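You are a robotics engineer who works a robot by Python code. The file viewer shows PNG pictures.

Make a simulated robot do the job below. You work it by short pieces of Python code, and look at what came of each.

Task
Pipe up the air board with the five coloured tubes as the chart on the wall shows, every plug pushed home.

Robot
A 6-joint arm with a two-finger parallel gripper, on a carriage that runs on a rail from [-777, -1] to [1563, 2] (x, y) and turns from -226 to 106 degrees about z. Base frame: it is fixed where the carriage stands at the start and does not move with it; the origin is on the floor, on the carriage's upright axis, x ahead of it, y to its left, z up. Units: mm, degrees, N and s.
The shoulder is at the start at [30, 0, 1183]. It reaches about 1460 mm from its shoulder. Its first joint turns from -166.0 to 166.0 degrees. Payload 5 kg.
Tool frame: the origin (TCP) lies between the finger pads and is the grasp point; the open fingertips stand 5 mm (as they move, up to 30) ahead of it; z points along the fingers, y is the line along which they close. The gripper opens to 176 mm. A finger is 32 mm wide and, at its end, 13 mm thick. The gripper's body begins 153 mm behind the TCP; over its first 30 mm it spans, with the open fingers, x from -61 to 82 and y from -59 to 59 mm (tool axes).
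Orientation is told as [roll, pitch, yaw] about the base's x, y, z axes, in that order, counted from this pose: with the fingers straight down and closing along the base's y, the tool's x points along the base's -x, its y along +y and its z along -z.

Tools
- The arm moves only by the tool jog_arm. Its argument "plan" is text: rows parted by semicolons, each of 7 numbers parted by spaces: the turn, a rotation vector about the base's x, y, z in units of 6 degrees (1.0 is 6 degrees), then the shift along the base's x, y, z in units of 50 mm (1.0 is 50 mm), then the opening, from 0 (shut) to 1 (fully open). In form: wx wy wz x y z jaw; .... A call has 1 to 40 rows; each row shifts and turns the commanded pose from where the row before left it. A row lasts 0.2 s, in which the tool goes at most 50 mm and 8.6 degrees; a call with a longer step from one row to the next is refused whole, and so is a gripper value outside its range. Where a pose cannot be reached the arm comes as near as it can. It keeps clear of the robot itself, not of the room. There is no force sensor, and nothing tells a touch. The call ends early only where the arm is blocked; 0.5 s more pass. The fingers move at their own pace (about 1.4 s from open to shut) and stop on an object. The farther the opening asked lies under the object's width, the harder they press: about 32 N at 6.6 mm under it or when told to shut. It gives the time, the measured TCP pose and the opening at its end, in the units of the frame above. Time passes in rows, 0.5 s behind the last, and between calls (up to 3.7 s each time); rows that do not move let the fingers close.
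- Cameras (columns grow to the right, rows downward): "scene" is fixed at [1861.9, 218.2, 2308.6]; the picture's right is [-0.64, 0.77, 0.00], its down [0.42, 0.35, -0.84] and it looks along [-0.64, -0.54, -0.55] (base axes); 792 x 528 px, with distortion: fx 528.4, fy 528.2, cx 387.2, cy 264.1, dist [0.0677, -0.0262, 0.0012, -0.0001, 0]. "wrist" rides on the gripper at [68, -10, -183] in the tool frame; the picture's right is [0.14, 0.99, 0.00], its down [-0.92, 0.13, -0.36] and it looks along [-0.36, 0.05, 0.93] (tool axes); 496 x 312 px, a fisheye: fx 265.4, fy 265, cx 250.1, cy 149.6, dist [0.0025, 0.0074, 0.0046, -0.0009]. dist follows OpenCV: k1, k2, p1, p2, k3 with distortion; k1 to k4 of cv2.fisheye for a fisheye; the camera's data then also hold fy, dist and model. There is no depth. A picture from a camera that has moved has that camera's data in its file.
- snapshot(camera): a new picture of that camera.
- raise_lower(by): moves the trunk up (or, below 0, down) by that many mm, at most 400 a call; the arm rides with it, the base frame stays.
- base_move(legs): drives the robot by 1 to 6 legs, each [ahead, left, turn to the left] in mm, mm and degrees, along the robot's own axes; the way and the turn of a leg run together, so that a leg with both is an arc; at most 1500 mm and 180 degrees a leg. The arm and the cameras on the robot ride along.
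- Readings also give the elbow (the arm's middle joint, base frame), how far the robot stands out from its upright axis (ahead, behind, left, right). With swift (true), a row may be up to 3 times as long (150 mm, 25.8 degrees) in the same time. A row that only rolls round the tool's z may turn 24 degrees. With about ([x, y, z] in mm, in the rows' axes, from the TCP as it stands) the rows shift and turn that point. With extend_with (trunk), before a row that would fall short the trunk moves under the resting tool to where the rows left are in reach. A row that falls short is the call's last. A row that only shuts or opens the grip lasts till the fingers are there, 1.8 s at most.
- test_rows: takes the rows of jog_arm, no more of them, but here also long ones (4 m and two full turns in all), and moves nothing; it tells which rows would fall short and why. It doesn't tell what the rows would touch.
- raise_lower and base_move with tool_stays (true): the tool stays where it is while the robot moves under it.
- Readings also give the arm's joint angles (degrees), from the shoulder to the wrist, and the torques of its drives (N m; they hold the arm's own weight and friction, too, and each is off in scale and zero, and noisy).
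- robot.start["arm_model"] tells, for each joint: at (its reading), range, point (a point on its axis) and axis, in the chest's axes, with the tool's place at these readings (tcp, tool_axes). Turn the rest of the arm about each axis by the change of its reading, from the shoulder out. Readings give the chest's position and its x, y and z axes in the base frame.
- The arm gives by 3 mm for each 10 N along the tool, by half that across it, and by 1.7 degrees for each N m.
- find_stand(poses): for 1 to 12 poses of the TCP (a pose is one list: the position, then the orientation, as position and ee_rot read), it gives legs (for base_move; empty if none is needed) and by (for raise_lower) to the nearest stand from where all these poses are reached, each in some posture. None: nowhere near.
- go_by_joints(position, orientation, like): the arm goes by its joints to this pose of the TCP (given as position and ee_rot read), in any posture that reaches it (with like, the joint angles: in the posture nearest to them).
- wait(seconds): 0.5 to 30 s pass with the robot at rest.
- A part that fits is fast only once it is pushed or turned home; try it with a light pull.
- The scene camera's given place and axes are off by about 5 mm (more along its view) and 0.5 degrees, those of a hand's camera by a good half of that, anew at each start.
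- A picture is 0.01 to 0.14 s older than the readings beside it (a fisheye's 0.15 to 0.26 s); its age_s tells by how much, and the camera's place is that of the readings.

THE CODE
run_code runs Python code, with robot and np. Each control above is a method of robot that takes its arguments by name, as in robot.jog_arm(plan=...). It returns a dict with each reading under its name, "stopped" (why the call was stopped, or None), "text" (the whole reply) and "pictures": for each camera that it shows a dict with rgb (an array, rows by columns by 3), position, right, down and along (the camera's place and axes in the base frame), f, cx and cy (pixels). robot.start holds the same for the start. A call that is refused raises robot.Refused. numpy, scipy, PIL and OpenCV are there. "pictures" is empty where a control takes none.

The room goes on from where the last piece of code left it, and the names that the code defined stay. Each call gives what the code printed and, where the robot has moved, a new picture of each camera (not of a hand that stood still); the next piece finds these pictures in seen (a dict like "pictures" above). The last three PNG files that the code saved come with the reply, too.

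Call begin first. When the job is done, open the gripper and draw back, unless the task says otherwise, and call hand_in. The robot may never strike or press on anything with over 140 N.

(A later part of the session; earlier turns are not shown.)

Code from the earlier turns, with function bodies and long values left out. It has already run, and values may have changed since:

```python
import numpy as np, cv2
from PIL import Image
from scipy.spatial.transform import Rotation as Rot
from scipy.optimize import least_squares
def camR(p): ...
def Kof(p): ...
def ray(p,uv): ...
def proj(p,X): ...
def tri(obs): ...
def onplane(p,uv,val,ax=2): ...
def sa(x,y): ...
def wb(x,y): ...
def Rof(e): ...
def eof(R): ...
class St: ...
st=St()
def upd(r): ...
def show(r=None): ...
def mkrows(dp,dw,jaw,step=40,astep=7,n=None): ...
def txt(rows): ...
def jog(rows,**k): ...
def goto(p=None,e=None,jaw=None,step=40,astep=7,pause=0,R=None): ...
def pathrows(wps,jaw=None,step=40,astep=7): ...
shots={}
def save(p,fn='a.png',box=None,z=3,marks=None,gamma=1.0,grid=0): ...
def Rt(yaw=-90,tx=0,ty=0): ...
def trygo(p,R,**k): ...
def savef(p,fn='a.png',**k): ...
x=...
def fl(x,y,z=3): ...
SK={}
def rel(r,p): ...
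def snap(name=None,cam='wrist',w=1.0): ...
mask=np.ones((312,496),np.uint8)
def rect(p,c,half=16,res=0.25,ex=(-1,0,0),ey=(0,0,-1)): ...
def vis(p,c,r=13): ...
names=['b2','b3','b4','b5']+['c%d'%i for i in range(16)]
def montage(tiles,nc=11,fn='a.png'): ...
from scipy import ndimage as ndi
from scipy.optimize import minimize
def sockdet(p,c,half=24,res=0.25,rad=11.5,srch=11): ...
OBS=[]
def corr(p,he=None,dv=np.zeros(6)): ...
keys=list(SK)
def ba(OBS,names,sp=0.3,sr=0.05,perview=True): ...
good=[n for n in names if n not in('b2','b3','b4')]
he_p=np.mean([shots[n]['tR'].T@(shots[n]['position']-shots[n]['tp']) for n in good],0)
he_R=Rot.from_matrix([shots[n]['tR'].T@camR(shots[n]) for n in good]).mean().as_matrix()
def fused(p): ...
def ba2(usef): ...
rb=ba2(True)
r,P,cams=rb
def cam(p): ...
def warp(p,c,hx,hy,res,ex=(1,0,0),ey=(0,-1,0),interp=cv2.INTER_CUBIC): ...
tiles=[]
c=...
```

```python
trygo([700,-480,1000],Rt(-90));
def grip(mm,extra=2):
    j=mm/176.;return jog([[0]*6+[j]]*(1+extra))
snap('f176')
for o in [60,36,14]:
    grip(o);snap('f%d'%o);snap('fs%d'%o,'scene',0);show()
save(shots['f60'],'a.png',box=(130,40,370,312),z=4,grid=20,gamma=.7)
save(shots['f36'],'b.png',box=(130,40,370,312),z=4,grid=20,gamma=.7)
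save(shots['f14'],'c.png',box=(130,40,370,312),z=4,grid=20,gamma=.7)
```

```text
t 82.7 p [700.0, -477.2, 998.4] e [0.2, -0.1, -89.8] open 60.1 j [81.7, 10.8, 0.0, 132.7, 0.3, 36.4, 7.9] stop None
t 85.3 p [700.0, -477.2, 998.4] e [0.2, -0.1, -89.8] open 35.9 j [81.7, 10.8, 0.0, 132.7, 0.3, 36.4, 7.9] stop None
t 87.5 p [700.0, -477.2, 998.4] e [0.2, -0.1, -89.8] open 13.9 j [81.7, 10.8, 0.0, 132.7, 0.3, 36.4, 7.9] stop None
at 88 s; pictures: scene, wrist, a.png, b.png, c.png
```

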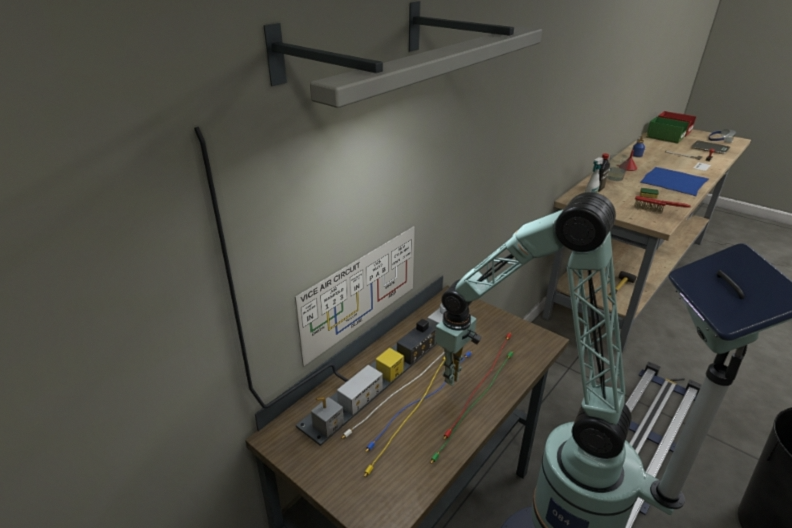

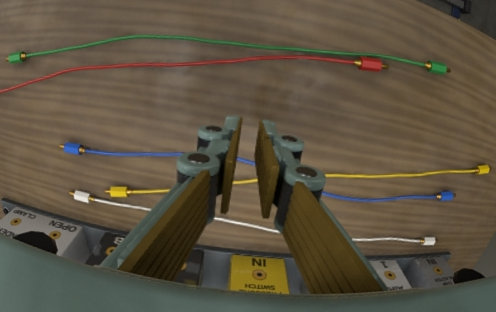

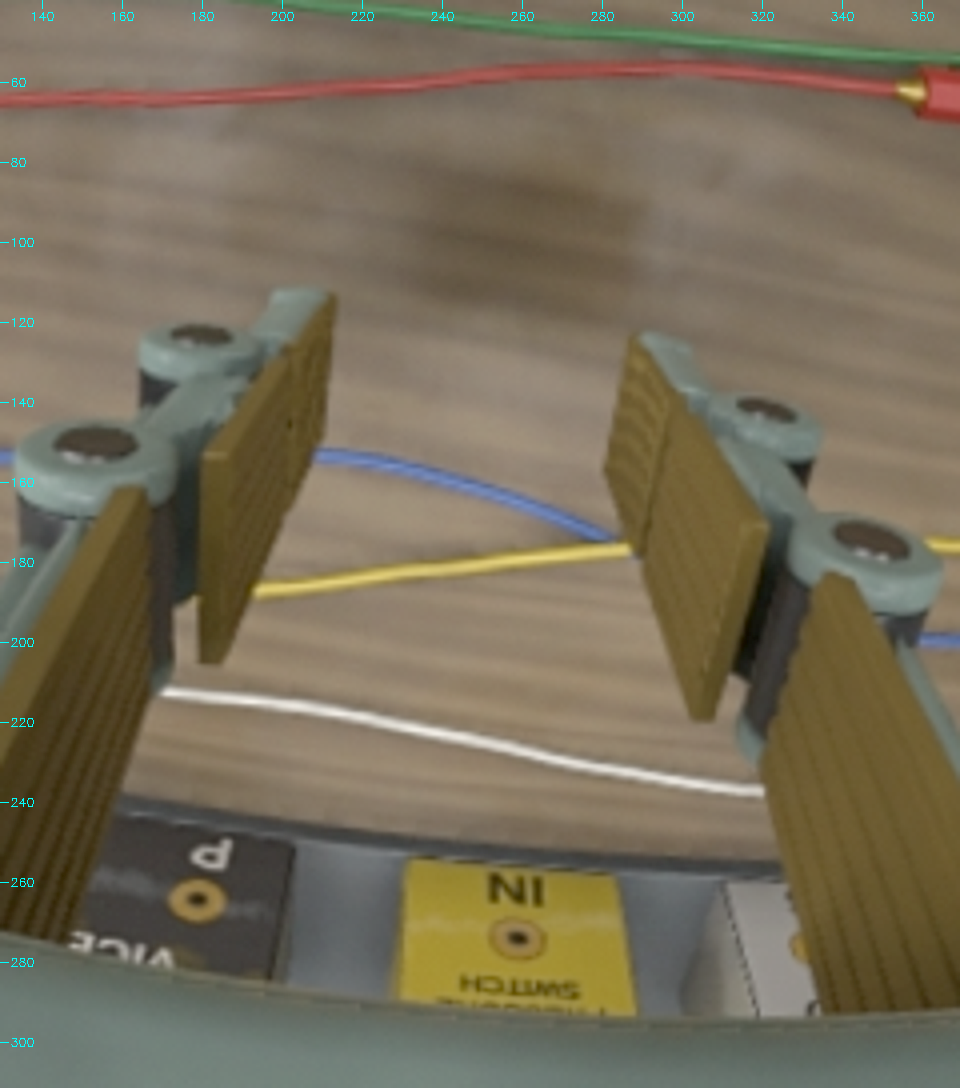

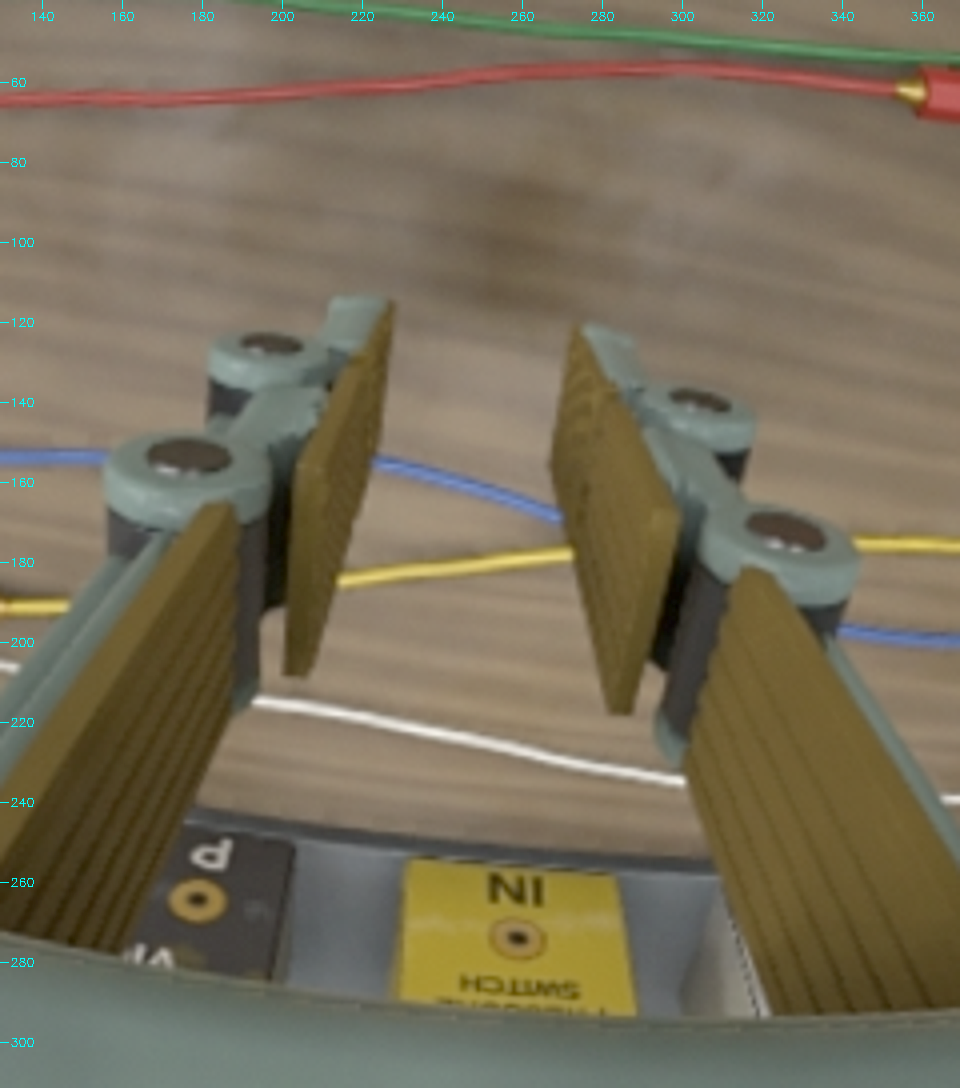

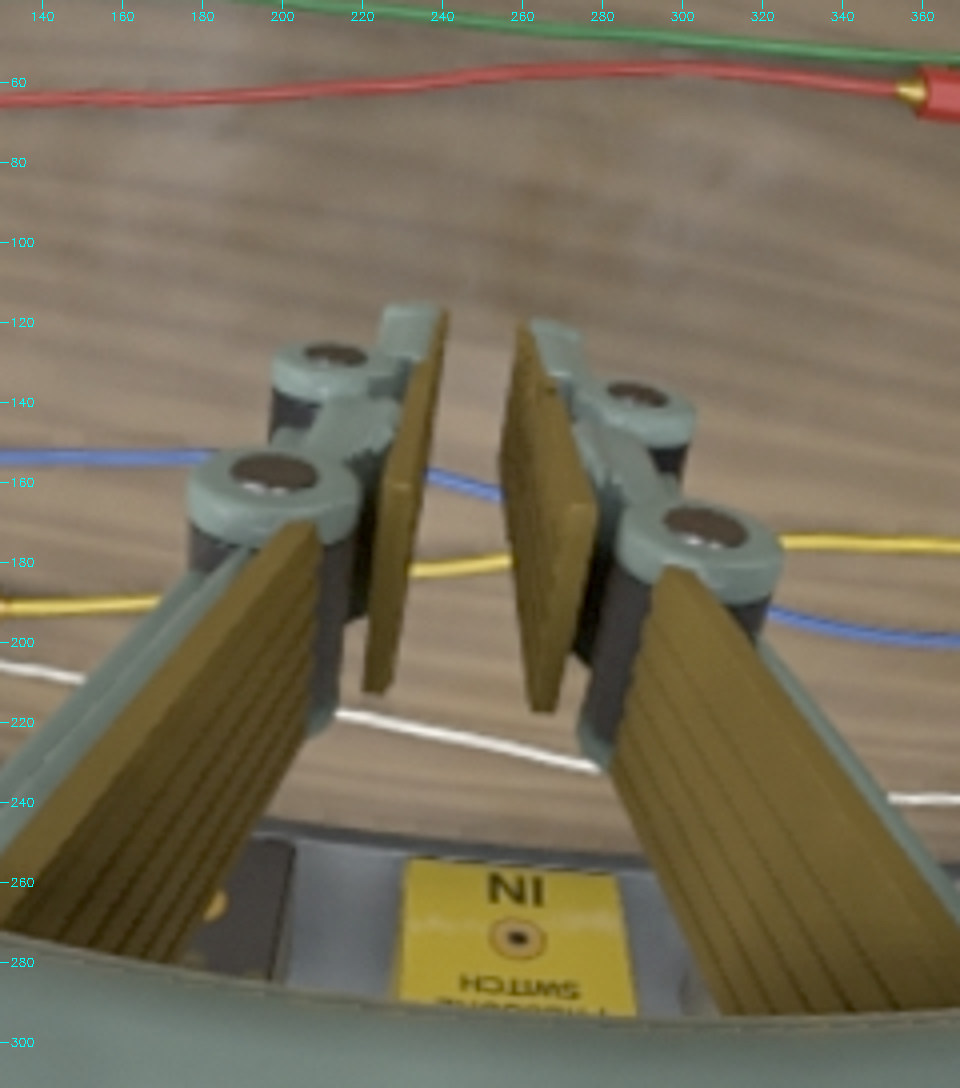

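```python
TC=dict(shots['f60']);TC['position']=he_p.copy();TC['right'],TC['down'],TC['along']=he_R.T;TC=corr(TC)
print(TC['position'])
def z4(x,y): return np.array([130+(x+.5)/4-.5,40+(y+.5)/4-.5])
for o,L,Rr in [(60.1,[z4(336,296),z4(327,440)],[z4(631,336),z4(604,468)]),(35.9,[z4(396,302),z4(383,445)],[z4(573,325),z4(549,462)]),(13.9,[z4(449,310)],[z4(518,323),z4(499,458)]),(175.8,[wb(408,340),wb(410,475)],[wb(1088,428),wb(1058,535)])]:
    print(o,'L',[onplane(TC,u,x,0) for u,x in zip(L,(16,-16))],'R',[onplane(TC,u,x,0) for u,x in zip(Rr,(16,-16))])
    for a,b in zip(L,Rr):
        rr=least_squares(lambda v:np.r_[proj(TC,[v[0],v[2]-o/2,v[1]])-a,proj(TC,[v[0],v[2]+o/2,v[1]])-b],[0,20,0]);print('  x,z,y0',rr.x,rr.fun)
save(shots['fs14'],'a.png',box=(420,290,500,400),z=8,marks=proj(shots['fs14'],[st.p,st.p-[0,0,30]]))
```

```text
[  67.9    -8.02 -182.72]
60.1 L [array([ 16.  , -29.43,  24.69]), array([-16.  , -28.6 ,  26.64])] R [array([16.  , 30.76, 24.  ]), array([-16.  ,  31.63,  30.78])]
  x,z,y0 [16.1  23.95  0.69] [-0.01  0.1   0.01 -0.1 ]
  x,z,y0 [-16.05  28.79   1.26] [ 0.11 -0.87 -0.11  0.88]
35.9 L [array([ 16.  , -17.31,  25.88]), array([-16.  , -16.66,  27.87])] R [array([16.  , 18.95, 26.32]), array([-16.  ,  19.36,  30.22])]
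  x,z,y0 [16.48 24.16  0.72] [ 0.01 -0.06 -0.01  0.06]
  x,z,y0 [-15.94  28.89   1.26] [ 0.06 -0.5  -0.06  0.5 ]
13.9 L [array([16.  , -6.48, 24.89])] R [array([16.  ,  7.43, 21.76]), array([-16.  ,   8.36,  28.87])]
  x,z,y0 [16.48 21.43  0.44] [-0.06  0.47  0.06 -0.47]
175.8 L [array([ 16.  , -86.36,   0.23]), array([-16.  , -81.88,  -9.77])] R [array([16.  , 88.87,  1.45]), array([-16.  ,  90.03,   2.79])]
  x,z,y0 [15.81  1.49  1.02] [ 0.02 -0.21 -0.03  0.22]
  x,z,y0 [-18.34   1.08   1.9 ] [ 0.47 -3.26 -0.35  3.41]
at 88 s; pictures: a.png
```

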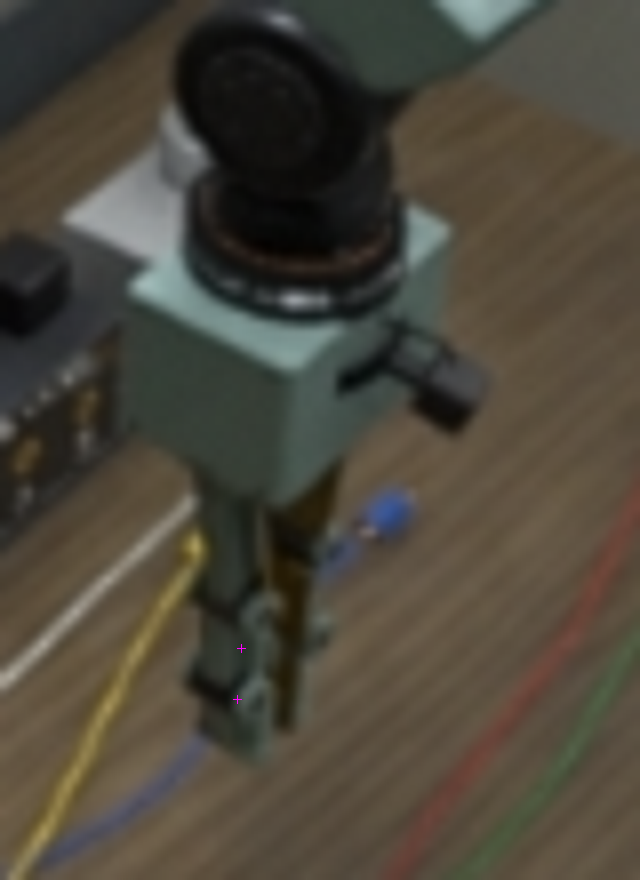

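```python
def rel(dp=(0,0,0),dw=(0,0,0),jaw=None,step=40,astep=7,n=None,pause=0):
    jaw=st.jaw if jaw is None else jaw
    return jog(mkrows(dp,dw,jaw,step,astep,n)+[[0]*6+[jaw]]*pause)
def tq(n=3):
    T=[]
    for i in range(n): r=upd(robot.wait(seconds=0.5));T.append(r['joint torques'])
    return np.array(T)
grip(30)
goto([700,-470,925],[0,0,-90],step=20);p=snap();show();print(cam(p)['position'])
goto([700,-470,916],[0,0,-90],step=5);T=tq();print(T);show()
base=None
for i in range(10):
    rel([0,0,-1]);T=tq(2);p=snap(w=0);print(i,st.p,p['position'],T.mean(0))
    if i==1: base=T.mean(0)
    if base is not None and T.mean(0)[1]-base[1]>2.0: break
```

```text
t 91.0 p [699.2, -467.9, 925.9] e [0.2, -0.1, -89.8] open 29.8 j [81.6, 16.7, 0.0, 137.7, 0.5, 25.6, 7.9] stop None
[ 690.36 -399.59 1108.13]
[[  0.2  -29.99  -0.5   -9.33   0.1    0.14  -0.01]
 [ -0.41 -30.39   0.21  -9.25   0.06   0.01   0.07]
 [  0.21 -29.24  -0.18  -9.04   0.03   0.08   0.07]]
t 93.4 p [698.3, -471.2, 914.9] e [-0.1, 0.3, -90.4] open 29.8 j [81.5, 18.0, 0.0, 137.4, -0.1, 24.9, 9.0] stop None
0 [ 698.3 -471.2  914.9] [ 690.3 -406.1 1098.1] [  0.12 -30.    -0.41  -9.09   0.08   0.04   0.03]
1 [ 698.1 -471.5  913.8] [ 690.3 -405.1 1097.5] [ -0.26 -29.7   -0.2   -9.36   0.03   0.03   0.06]
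2 [ 698.7 -473.1  914. ] [ 689.8 -405.4 1097.3] [  0.18 -29.67   0.06  -9.21   0.04   0.08   0.01]
3 [ 699.7 -472.3  912.2] [ 690.5 -405.9 1094.4] [  0.29 -29.51  -0.26  -9.5    0.06   0.1    0.04]
4 [ 700.7 -472.3  912. ] [ 692.3 -406.  1094.3] [  0.51 -29.87   0.3   -9.49   0.05   0.06   0.05]
5 [ 699.  -472.1  910.9] [ 689.9 -405.4 1093. ] [  0.18 -30.34   0.04  -9.21   0.03   0.1    0.06]
6 [ 699.  -472.1  910.9] [ 689.9 -405.4 1093. ] [  0.05 -30.1   -0.36  -9.46   0.12   0.     0.07]
7 [ 699.  -473.5  908.4] [ 691.9 -405.6 1092.3] [  0.43 -30.07   0.05  -9.19   0.05   0.1    0.04]
8 [ 699.  -473.5  908.2] [ 690.4 -404.6 1091.8] [  0.23 -27.73  -0.15  -8.07   0.03  -0.12  -0.02]
9 [ 699.1 -473.5  908.1] [ 690.6 -404.8 1091.8] [ -0.22 -27.18   0.12  -8.95   0.26  -0.95   0.06]
at 108 s; pictures: scene, wrist
```

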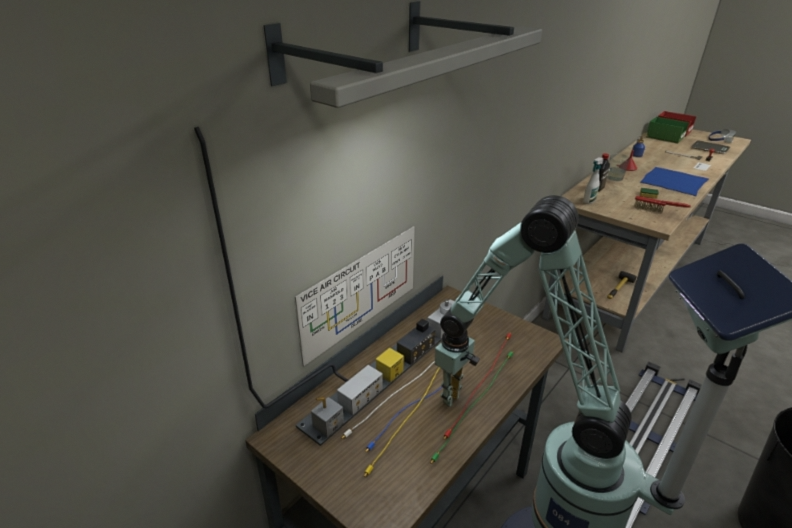

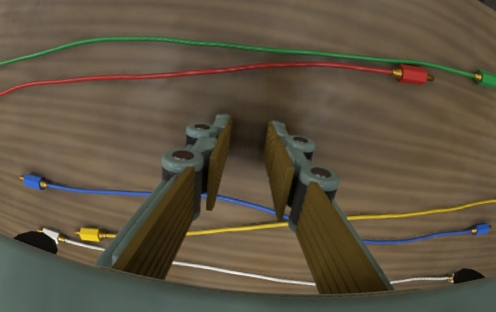

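```python
rel([0,0,70],step=20)
ZP=886.5
BL=26.;AF=14.;SL=13.;SD=4.2
def plug_polys(p,c,a,roll=0.,up=(0,0,1),dims=None):
    bl,af,sl,sd=dims or (BL,AF,SL,SD)
    a=np.array(a,float);a/=np.linalg.norm(a);s_=np.cross(up,a);s_/=np.linalg.norm(s_);u=np.cross(a,s_);c=np.array(c,float)
    def ring(t,r,n,ph=0): 
        an=np.radians(ph)+np.arange(n)*2*np.pi/n;return c+t*a+r*(np.cos(an)[:,None]*s_+np.sin(an)[:,None]*u)
    F=ring(bl/2,af/np.sqrt(3),6,roll);B=ring(-bl/2,af/np.sqrt(3),6,roll);v=p['position']-c
    faces=[]
    for i in range(6):
        q=np.array([F[i],F[(i+1)%6],B[(i+1)%6],B[i]]);nrm=q.mean(0)-c
        if nrm@(p['position']-q.mean(0))>0: faces.append(q)
    stem=np.vstack([ring(bl/2,sd/2,10),ring(bl/2+sl-1.2,sd/2,10),ring(bl/2+sl,sd/4,10)])
    fer=np.vstack([ring(-bl/2,3.3,10),ring(-bl/2-9,2.7,10)]);tube=np.vstack([ring(-bl/2-9,2,10),ring(-bl/2-22,2,10)])
    L=[stem]+faces+[B,fer,tube] if v@a<-bl/2 else ([tube,fer]+faces+[F,stem] if v@a>bl/2 else [tube,fer,stem]+faces)
    return [proj(p,q) for q in L]
def render(polys,box,ss=8,blur=.65):
    x0,y0,x1,y1=box;lab=np.zeros(((y1-y0)*ss,(x1-x0)*ss),np.uint8)
    for i,q in enumerate(polys):
        h=cv2.convexHull(np.round((((q-[x0,y0])+.5)*ss-.5)*16).astype(np.int32));cv2.fillConvexPoly(lab,h,i+1,shift=4)
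    return [cv2.GaussianBlur(cv2.resize((lab==i+1).astype(np.float32),(x1-x0,y1-y0),interpolation=cv2.INTER_AREA),(0,0),blur) for i in range(len(polys))]
def fitmodel(p,fun,x0,steps,valid=None,pad=4,rounds=2):
    x=np.array(x0,float);steps=np.array(steps,float)
    for it in range(rounds):
        pl=fun(x);allp=np.vstack(pl);box=[max(0,int(allp[:,0].min())-pad-2),max(0,int(allp[:,1].min())-pad-2),min(496,int(allp[:,0].max())+pad+3),min(312,int(allp[:,1].max())+pad+3)]
        I=p['rgb'][box[1]:box[3],box[0]:box[2]].astype(float);m=ndi.binary_dilation(sum(render(pl,box))>.3,iterations=pad)
        if valid is not None: m&=valid[box[1]:box[3],box[0]:box[2]]>0
        yy,xx=np.nonzero(m);Y=I[m];xx=(xx-xx.mean())/20;yy=(yy-yy.mean())/20
        def cost(z):
            Ls=render(fun(x+z*steps),box);bg=1-sum(Ls);b=bg[m]
            A=np.c_[np.array([l[m] for l in Ls]).T,b,b*xx,b*yy,b*xx*xx,b*yy*yy]
            co=np.linalg.lstsq(A,Y,rcond=1e-4)[0];return np.sqrt(((A@co-Y)**2).mean())
        r=minimize(cost,np.zeros(len(x)),method='Nelder-Mead',options=dict(initial_simplex=np.vstack([np.zeros(len(x)),np.eye(len(x))]),xatol=.03,fatol=1e-3,maxfev=400))
        x=x+r.x*steps
    return x,r.fun
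def hd(y): return np.array([np.cos(np.radians(y)),np.sin(np.radians(y)),0])
def overlay(p,polys,fn='a.png',half=45,z=10,gamma=.7,c=None):
    c=np.vstack(polys).mean(0) if c is None else c;box=[int(c[0])-half,int(c[1])-half,int(c[0])+half,int(c[1])+half]
    im=save(p,None,box,z,gamma=gamma,grid=10).copy()
    for q in polys: cv2.polylines(im,[cv2.convexHull(np.round(((q-box[:2])+.5)*z-.5).astype(np.int32))],True,(255,0,255),1)
    if fn: Image.fromarray(im).save(fn)
    return im
def fitplug(p,x,y,yaw,valid=None):
    return fitmodel(p,lambda v:plug_polys(p,[v[0],v[1],ZP],hd(v[2])),[x,y,yaw],[1.5,1.5,4],valid)
for n in ['b4','b5','c0','c1','c3']:
    p=cams[n];print(n,fitplug(p,470,-630,180),fitmodel(p,lambda v:plug_polys(p,[v[0],v[1],ZP],hd(v[2]),dims=v[3:7]),[470,-630,178,26,14,13,4.2],[.5,.5,2,1,1,1,.5],rounds=3))
trygo([1000,-500,990],Rt(-45));trygo([1098,-500,965],Rt(8));grip(40)
p=cam(snap('y2h'));x,c=fitplug(p,1100,-500,8);print(x,c);overlay(p,plug_polys(p,[x[0],x[1],ZP],hd(x[2])))
```

```text
Traceback (most recent call last):
  File "code24", line 48, in <module>
    p=cams[n];print(n,fitplug(p,470,-630,180),fitmodel(p,lambda v:plug_polys(p,[v[0],v[1],ZP],hd(v[2]),dims=v[3:7]),[470,-630,178,26,14,13,4.2],[.5,.5,2,1,1,1,.5],rounds=3))
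                                              ~~~~~~~~^^^^^^^^^^^^^^^^^^^^^^^^^^^^^^^^^^^^^^^^^^^^^^^^^^^^^^^^^^^^^^^^^^^^^^^^^^^^^^^^^^^^^^^^^^^^^^^^^^^^^^^^^^^^^^^^^^^^^^
  File "code24", line 27, in fitmodel
    pl=fun(x);allp=np.vstack(pl);box=[max(0,int(allp[:,0].min())-pad-2),max(0,int(allp[:,1].min())-pad-2),min(496,int(allp[:,0].max())+pad+3),min(312,int(allp[:,1].max())+pad+3)]
  File "code24", line 48, in <lambda>
    p=cams[n];print(n,fitplug(p,470,-630,180),fitmodel(p,lambda v:plug_polys(p,[v[0],v[1],ZP],hd(v[2]),dims=v[3:7]),[470,-630,178,26,14,13,4.2],[.5,.5,2,1,1,1,.5],rounds=3))
                                                                  ~~~~~~~~~~^^^^^^^^^^^^^^^^^^^^^^^^^^^^^^^^^^^^^^^
  File "code24", line 6, in plug_polys
    bl,af,sl,sd=dims or (BL,AF,SL,SD)
                ^^^^^^^^^^^^^^^^^^^^^
ValueError: The truth value of an array with more than one element is ambiguous. Use a.any() or a.all()
at 109 s; pictures: scene, wrist
```

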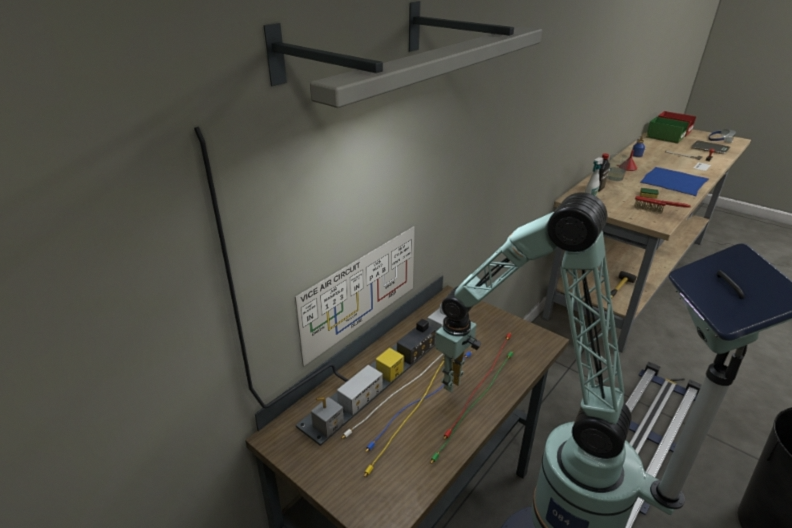

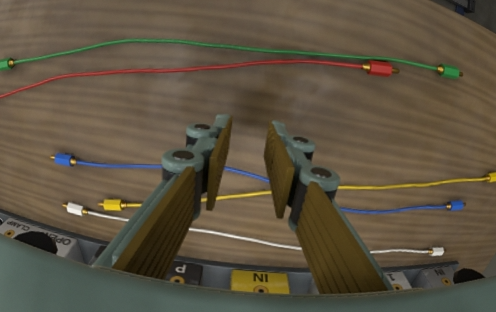

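```python
def dfit(p,x0): return fitmodel(p,lambda v:plug_polys(p,[v[0],v[1],ZP],hd(v[2]),dims=tuple(v[3:7])),list(x0)+[26,14,13,4.2],[.5,.5,2,1,1,1,.5],rounds=3)
for n in ['b4','b5','c1']:
    p=cams[n];x,c=fitplug(p,470,-630,180);print(n,x,c,dfit(p,x));x,c=fitplug(p,537,-607,190);print(n,x,c,dfit(p,x))
trygo([1000,-500,990],Rt(-45));trygo([1098,-500,950],Rt(8));grip(40)
p=cam(snap('y2h'));x,c=fitplug(p,1100,-500,8);print(x,c);overlay(p,plug_polys(p,[x[0],x[1],ZP],hd(x[2])))
```

```text
b4 [ 471.11 -629.81  177.98] 13.333112133690314 (array([ 471.14, -629.77,  177.89,   26.47,   13.86,   13.21,    2.78]), np.float64(12.989221156691766))
b4 [ 537.93 -607.7   190.41] 8.873765101016328 (array([ 538.13, -607.48,  190.21,   26.86,   13.38,   12.98,    2.81]), np.float64(8.398817484771152))
b5 [ 471.28 -629.98  178.37] 12.110543880339632 (array([ 471.07, -629.86,  178.26,   26.37,   13.83,   12.56,    2.69]), np.float64(11.910108949908567))
b5 [ 537.96 -608.04  190.63] 10.965942941222362 (array([ 537.91, -608.03,  190.57,   26.33,   13.71,   11.71,    2.07]), np.float64(9.825760326456319))
c1 [ 471.11 -629.75  178.18] 12.322097232500283 (array([ 471.4 , -629.65,  178.03,   26.9 ,   13.68,   12.9 ,    2.18]), np.float64(12.426958657452252))
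c1 [ 537.94 -607.43  190.93] 8.98402158322816 (array([ 537.97, -607.31,  190.97,   26.63,   13.2 ,   13.02,    3.88]), np.float64(9.067384148228875))
[1101.11 -501.79   10.76] 11.183240854835052
at 115 s; pictures: scene, wrist, a.png
```

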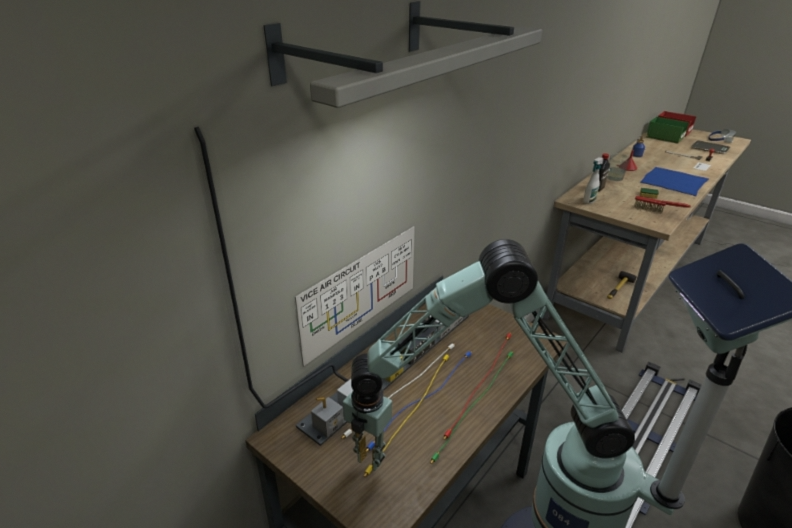

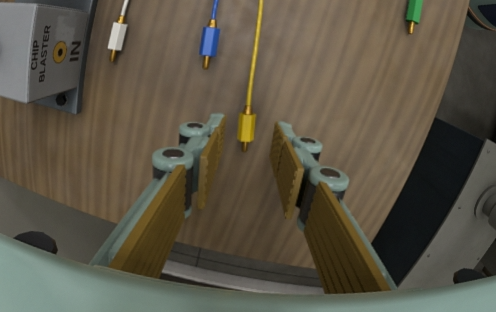

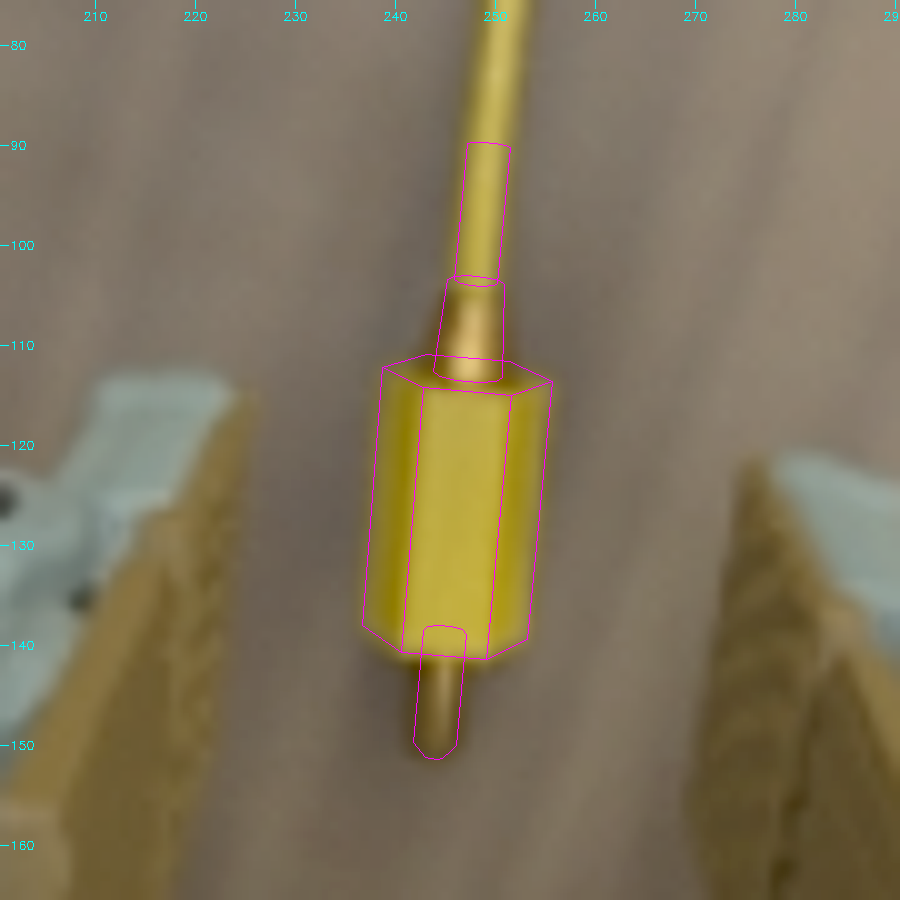

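```python
for nm,D in [('low',[(60.1,(200,335),(765,409)),(35.9,(271,343),(699,401)),(13.9,(335,355),(636,394))]),('up',[(60.1,(95,443),(871,543)),(35.9,(188,455),(785,531)),(13.9,(274,470),(705,524))])]:
    rr=least_squares(lambda v:np.concatenate([np.r_[proj(TC,[v[0],v[2]-o/2-v[3],v[1]+v[4]*(o/60)**2])-z4(*a),proj(TC,[v[0],v[2]+o/2+v[3],v[1]+v[4]*(o/60)**2])-z4(*b)] for o,a,b in D]),[16,0,0,15,0]);print(nm,rr.x,rr.fun.std())
GX=8.   # plug centre ahead of the TCP
def toolpose(p):
    # TCP pose that goes with a corrected camera
    R=camR(p)@camR(TC).T;return p['position']-R@TC['position'],R
def step_to(p,q,R,**k):
    tp,tR=toolpose(p);dw=np.degrees(Rot.from_matrix(R@tR.T).as_rotvec());return rel(np.array(q)-tp,dw,**k)
q=np.array([x[0],x[1],922])-GX*hd(x[2]);step_to(p,q,Rt(x[2]),step=15)
p=cam(snap());x,c=fitplug(p,*x);print(x,c,toolpose(p)[0],eof(toolpose(p)[1]))
q=np.array([x[0],x[1],910.8])-GX*hd(x[2]);step_to(p,q,Rt(x[2]),step=4)
p=cam(snap('y2g'));x,c=fitplug(p,*x);print(x,c,toolpose(p)[0],eof(toolpose(p)[1]),st.last['joint torques'])
print('plug in tool',toolpose(p)[1].T@(np.array([x[0],x[1],ZP])-toolpose(p)[0]))
overlay(p,plug_polys(p,[x[0],x[1],ZP],hd(x[2])));
```

```text
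low [ 16.85 -17.55   0.68  17.95   1.63] 0.19604904938466947
up [ 16.06 -65.03   1.01  19.79   0.22] 0.3049068752588023
[1100.91 -501.5    10.58] 12.498395151477116 [1092.62 -502.62  922.05] [-0.04 -0.44 10.58]
[1101.04 -501.9    10.61] 11.388461251322205 [1092.79 -503.69  911.52] [ 0.08  0.28 10.64] [0.32, -43.17, -0.27, -12.74, -0.01, 0.01, -0.06]
plug in tool [-8.57  0.21 24.97]
at 119 s; pictures: scene, wrist, a.png
```

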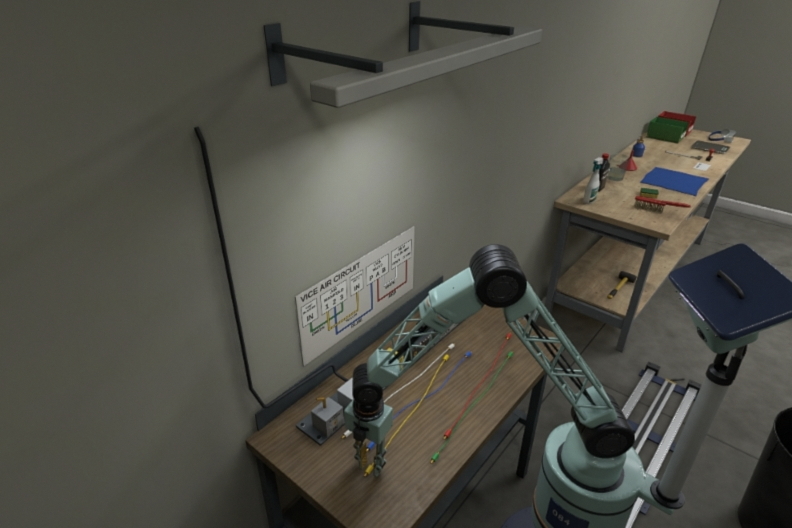

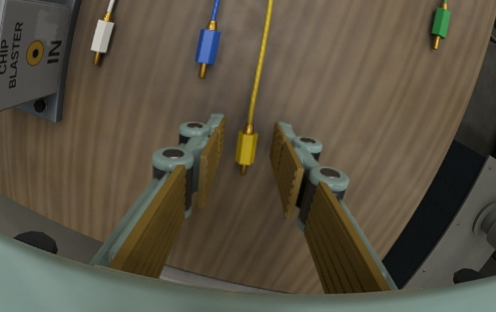

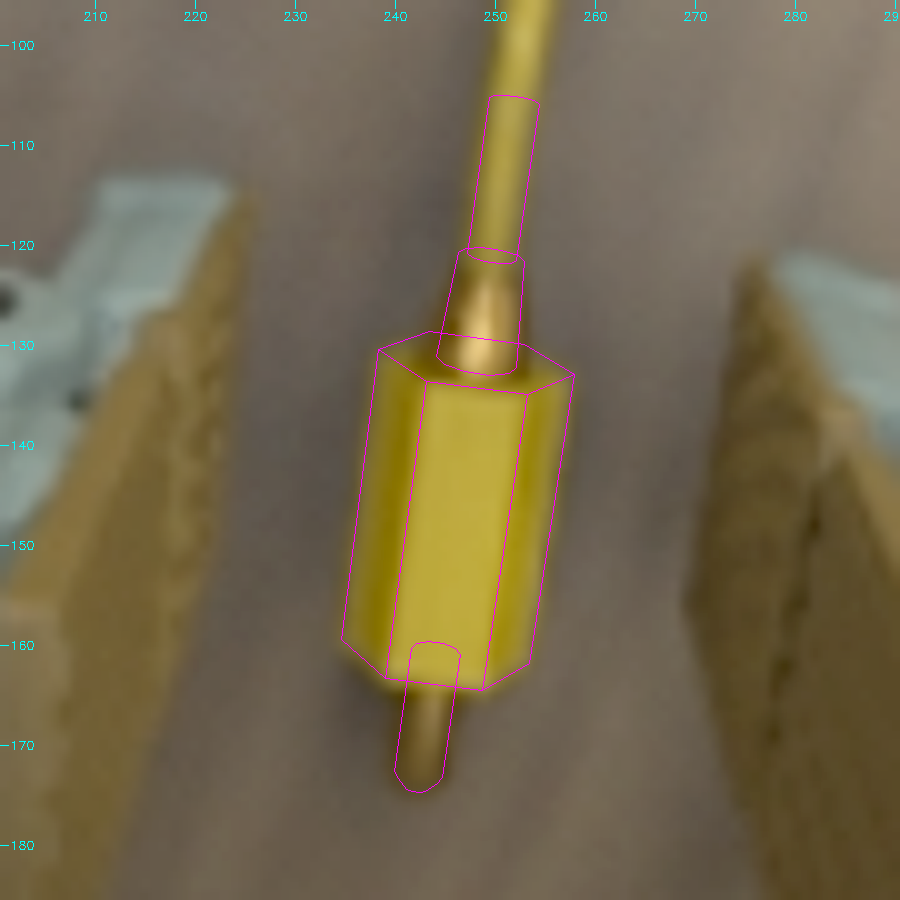

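```python
rel([0,0,-0.8]);p=cam(snap('y2g'));x,c=fitplug(p,*x);tp,tR=toolpose(p);pin=tR.T@(np.array([x[0],x[1],ZP])-tp);print('before',pin,tp,st.last['joint torques'])
grip(22,0);grip(0,3);p1=snap('y2c');show();print(st.last['joint torques'])
rel([0,0,40],step=10);p2=snap('y2l');show();print(st.last['joint torques'])
def inhand(p): q=dict(TC);q['rgb']=p['rgb'];return q
def hand_polys(c,pitch=0,yaw=0,roll=0):
    a=np.array([-np.cos(np.radians(pitch)),np.sin(np.radians(yaw)),np.sin(np.radians(pitch))])
    return plug_polys(TC,c,a,roll,up=(0,0,-1))
Image.fromarray(np.hstack([overlay(inhand(q),hand_polys(pin),None,half=40,z=9) for q in (p1,p2)])).save('a.png')
```

```text
before [-8.58  0.22 25.03] [1092.79 -503.79  911.58] [0.77, -43.32, 0.11, -12.67, 0.01, 0.01, 0.12]
t 123.4 p [1092.5, -502.5, 912.0] e [0.1, 0.3, 10.7] open 15.8 j [47.3, 30.3, 0.0, 112.6, -0.2, 37.4, -57.6] stop None
[0.62, -43.09, 0.24, -12.66, 0.0, 0.07, 0.05]
t 125.7 p [1093.4, -501.7, 951.6] e [0.1, 0.3, 10.7] open 15.8 j [47.3, 27.7, 0.0, 111.0, -0.2, 41.5, -57.6] stop None
[0.69, -41.82, 0.0, -13.13, 0.12, 0.0, 0.03]
at 126 s; pictures: scene, wrist, a.png
```

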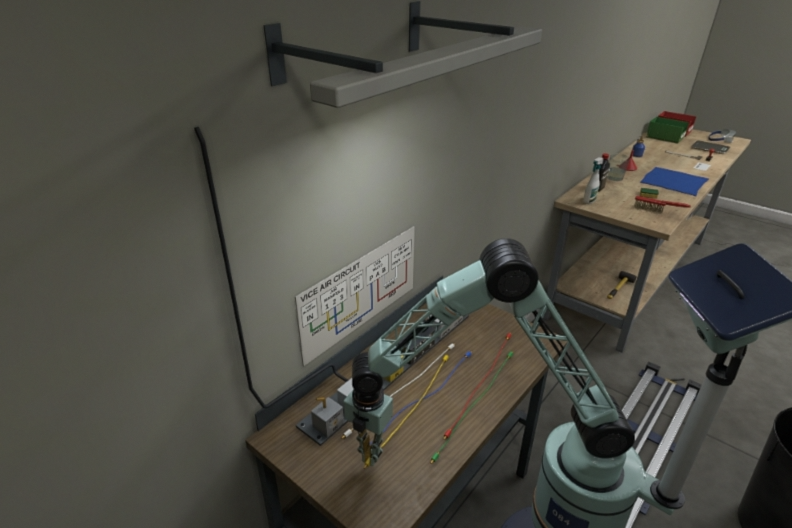

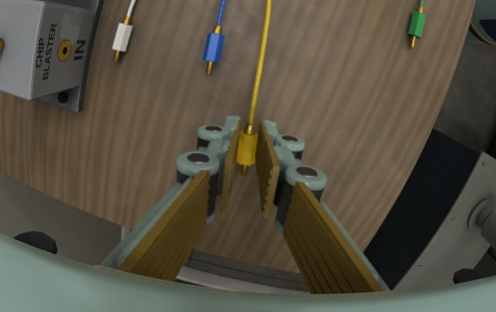

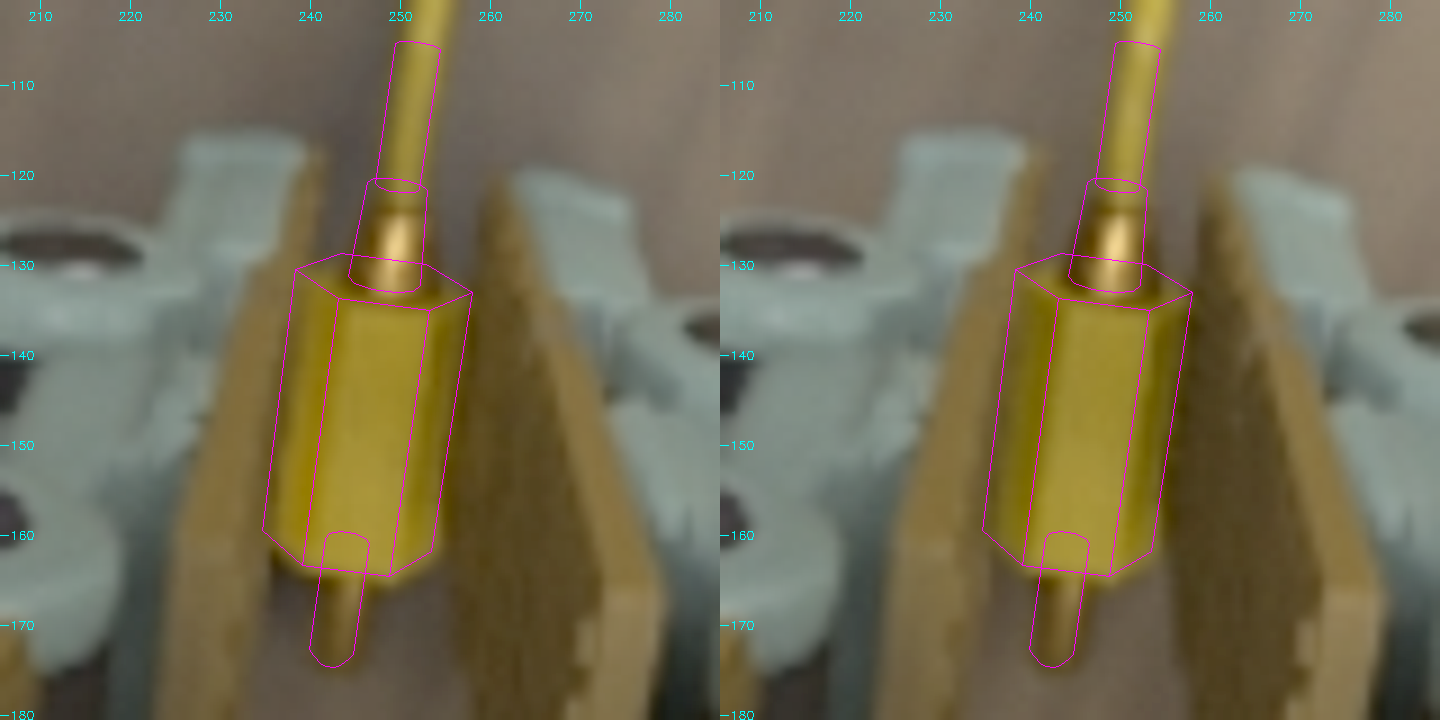

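```python
gap=np.zeros((312,496),np.uint8);cv2.fillPoly(gap,[np.array([(243,100),(257,100),(257,130),(254,165),(255,200),(236,200),(237,165),(241,130)],np.int32)],1)
def fithand(p,pin):
    q=inhand(p);v,c=fitmodel(q,lambda v:hand_polys([v[0],v[1],pin[2]],0,v[2]),[pin[0],pin[1],0],[.7,.7,1.5],gap);return np.array([v[0],v[1],pin[2]]),v[2],c
print(fithand(p1,pin),fithand(p2,pin))
pin,pyaw,_=fithand(p2,pin)
def tipof(pin): return pin+np.array([-(BL/2+SL),0,0])
RI=Rt(-90)
def tcp_for(k,d,pin): return SK[k]+np.array([0,d,0])-RI@tipof(pin)
rows=pathrows([([1020,-540,965],[0,0,-40]),(tcp_for('M1',35,pin)+[0,0,3],[0,0,-90]),(tcp_for('M1',14,pin),[0,0,-90])],step=20,astep=5)
print(robot.test_rows(plan=txt(rows))['text']);jog(rows)
p=cam(snap('i1'));show();print(toolpose(p)[0],eof(toolpose(p)[1]))
save(p,'a.png',box=(170,110,330,250),z=7,grid=10,gamma=.7,marks=[proj(p,SK['M1']),proj(TC,tipof(pin))]);
```

```text
(array([-9.09,  0.92, 25.03]), np.float64(0.016386826788637312), np.float64(12.647407134799025)) (array([-9.  ,  0.9 , 25.03]), np.float64(0.005210735921356235), np.float64(13.733847680428804))
every row is in reach
t 131.7 p [951.4, -634.6, 953.5] e [-0.2, -0.1, -89.7] open 15.8 j [63.0, 29.4, 0.0, 107.3, -0.3, 43.3, 27.0] stop None
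[ 951.76 -635.27  952.82] [ -0.19  -0.1  -89.71]
at 132 s; pictures: scene, wrist, a.png
```

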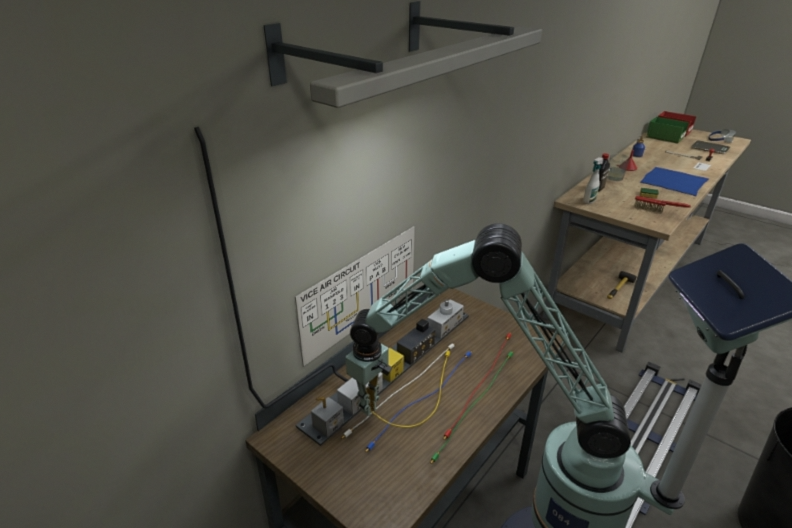

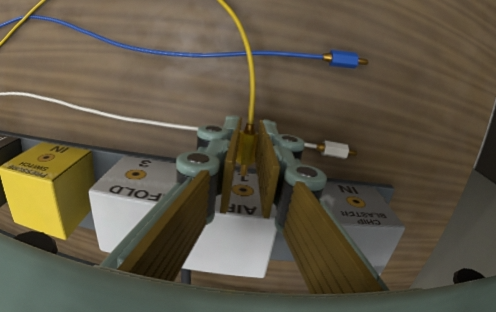

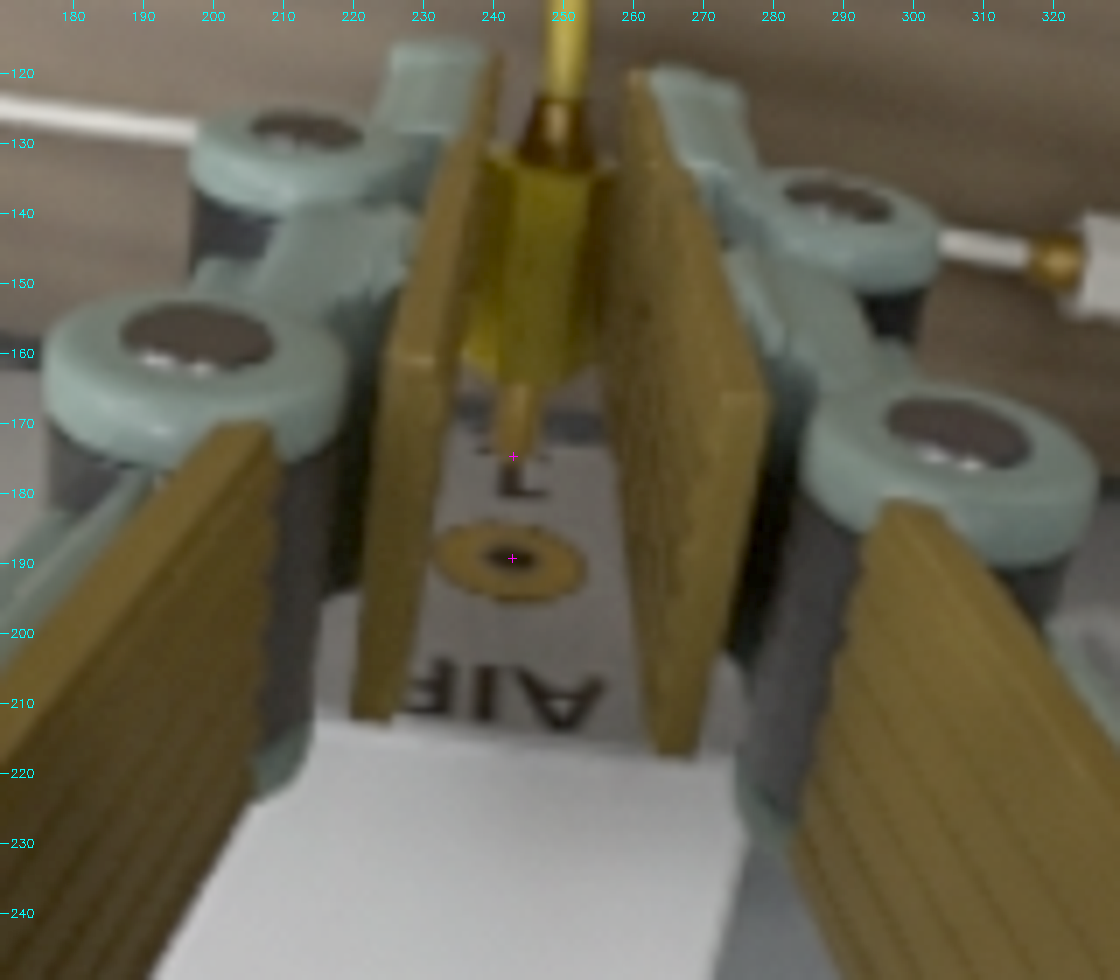

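```python
def handfit2(p,pin):
    q=inhand(p);return fitmodel(q,lambda v:hand_polys([v[0],v[1],pin[2]],v[2],0),[pin[0],pin[1],0],[.7,.7,3],gap,rounds=3)
for q in (shots['y2g'],p1,p2,p): print(handfit2(q,pin))
Image.fromarray(np.hstack([overlay(inhand(q),hand_polys(pin),None,half=36,z=10,gamma=.6) for q in (p2,p)])).save('a.png')
fmask=np.ones((312,496),np.uint8)
for poly in [[(222,112),(243,112),(233,180),(228,214),(215,222),(192,252),(178,290),(85,275),(140,200),(174,175),(174,150),(195,145),(195,124),(222,122)],
             [(257,116),(279,118),(279,131),(305,135),(305,162),(328,168),(328,195),(395,295),(310,295),(275,230),(261,219),(256,165)],
             [(0,226),(60,232),(60,250),(200,283),(330,288),(440,275),(450,266),(496,260),(496,312),(0,312)]]:
    cv2.fillPoly(fmask,[np.array(poly,np.int32)],0)
used=set()
def vis2(p,c,r=11.5):
    a=np.linspace(0,2*np.pi,16);uv=proj(p,np.array(c)+np.c_[r*np.cos(a),0*a,r*np.sin(a)])
    if (uv[:,0]<1).any() or (uv[:,0]>494).any() or (uv[:,1]<1).any() or (uv[:,1]>310).any(): return False
    d=p['position']-c
    if d[1]/np.linalg.norm(d)<0.28: return False
    return fmask[uv[:,1].round().astype(int),uv[:,0].round().astype(int)].all()
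def localise(p,k=None,verbose=True,skip=()):
    ob=[]
    for kk in keys:
        if kk in used or kk in skip: continue
        if kk==k: ob.append((kk,sockdet(p,SK[kk],half=16,rad=7.5,srch=4)[0],.12))
        elif vis2(p,SK[kk]): ob.append((kk,sockdet(p,SK[kk],half=18,rad=11,srch=5)[0],.08))
    f=lambda v:np.concatenate([(proj(corr(p,np.zeros(6),v),SK[kk])-uv)/s_ for kk,uv,s_ in ob]+[v/[.45,.45,.45,.07,.07,.07]])
    r=least_squares(f,np.zeros(6),loss='soft_l1',f_scale=2)
    if verbose: print('loc',[o[0] for o in ob],'d',r.x,'res',r.fun[:2*len(ob)]*.1)
    return corr(p,np.zeros(6),r.x)
pl=localise(p,'M1');tp,tR=toolpose(pl);print('tip-socket',tp+tR@tipof(pin)-SK['M1'],eof(tR))
```

```text
(array([-8.78,  0.24, -2.51]), np.float64(12.381462748467483))
(array([-9.33,  0.98, -4.05]), np.float64(12.491801113261964))
(array([-9.28,  0.96, -4.22]), np.float64(13.565337721096599))
(array([-8.47, -0.02, -3.64]), np.float64(11.291200919755864))
loc ['CB', 'M1', 'M3', 'PS'] d [ 0.11  0.07 -0.06  0.01 -0.05  0.  ] res [ 0.05  0.01 -0.22  0.01  0.1  -0.04 -0.03  0.02]
tip-socket [-1.49 14.15 -1.06] [ -0.14  -0.1  -89.7 ]
at 132 s; pictures: a.png
```

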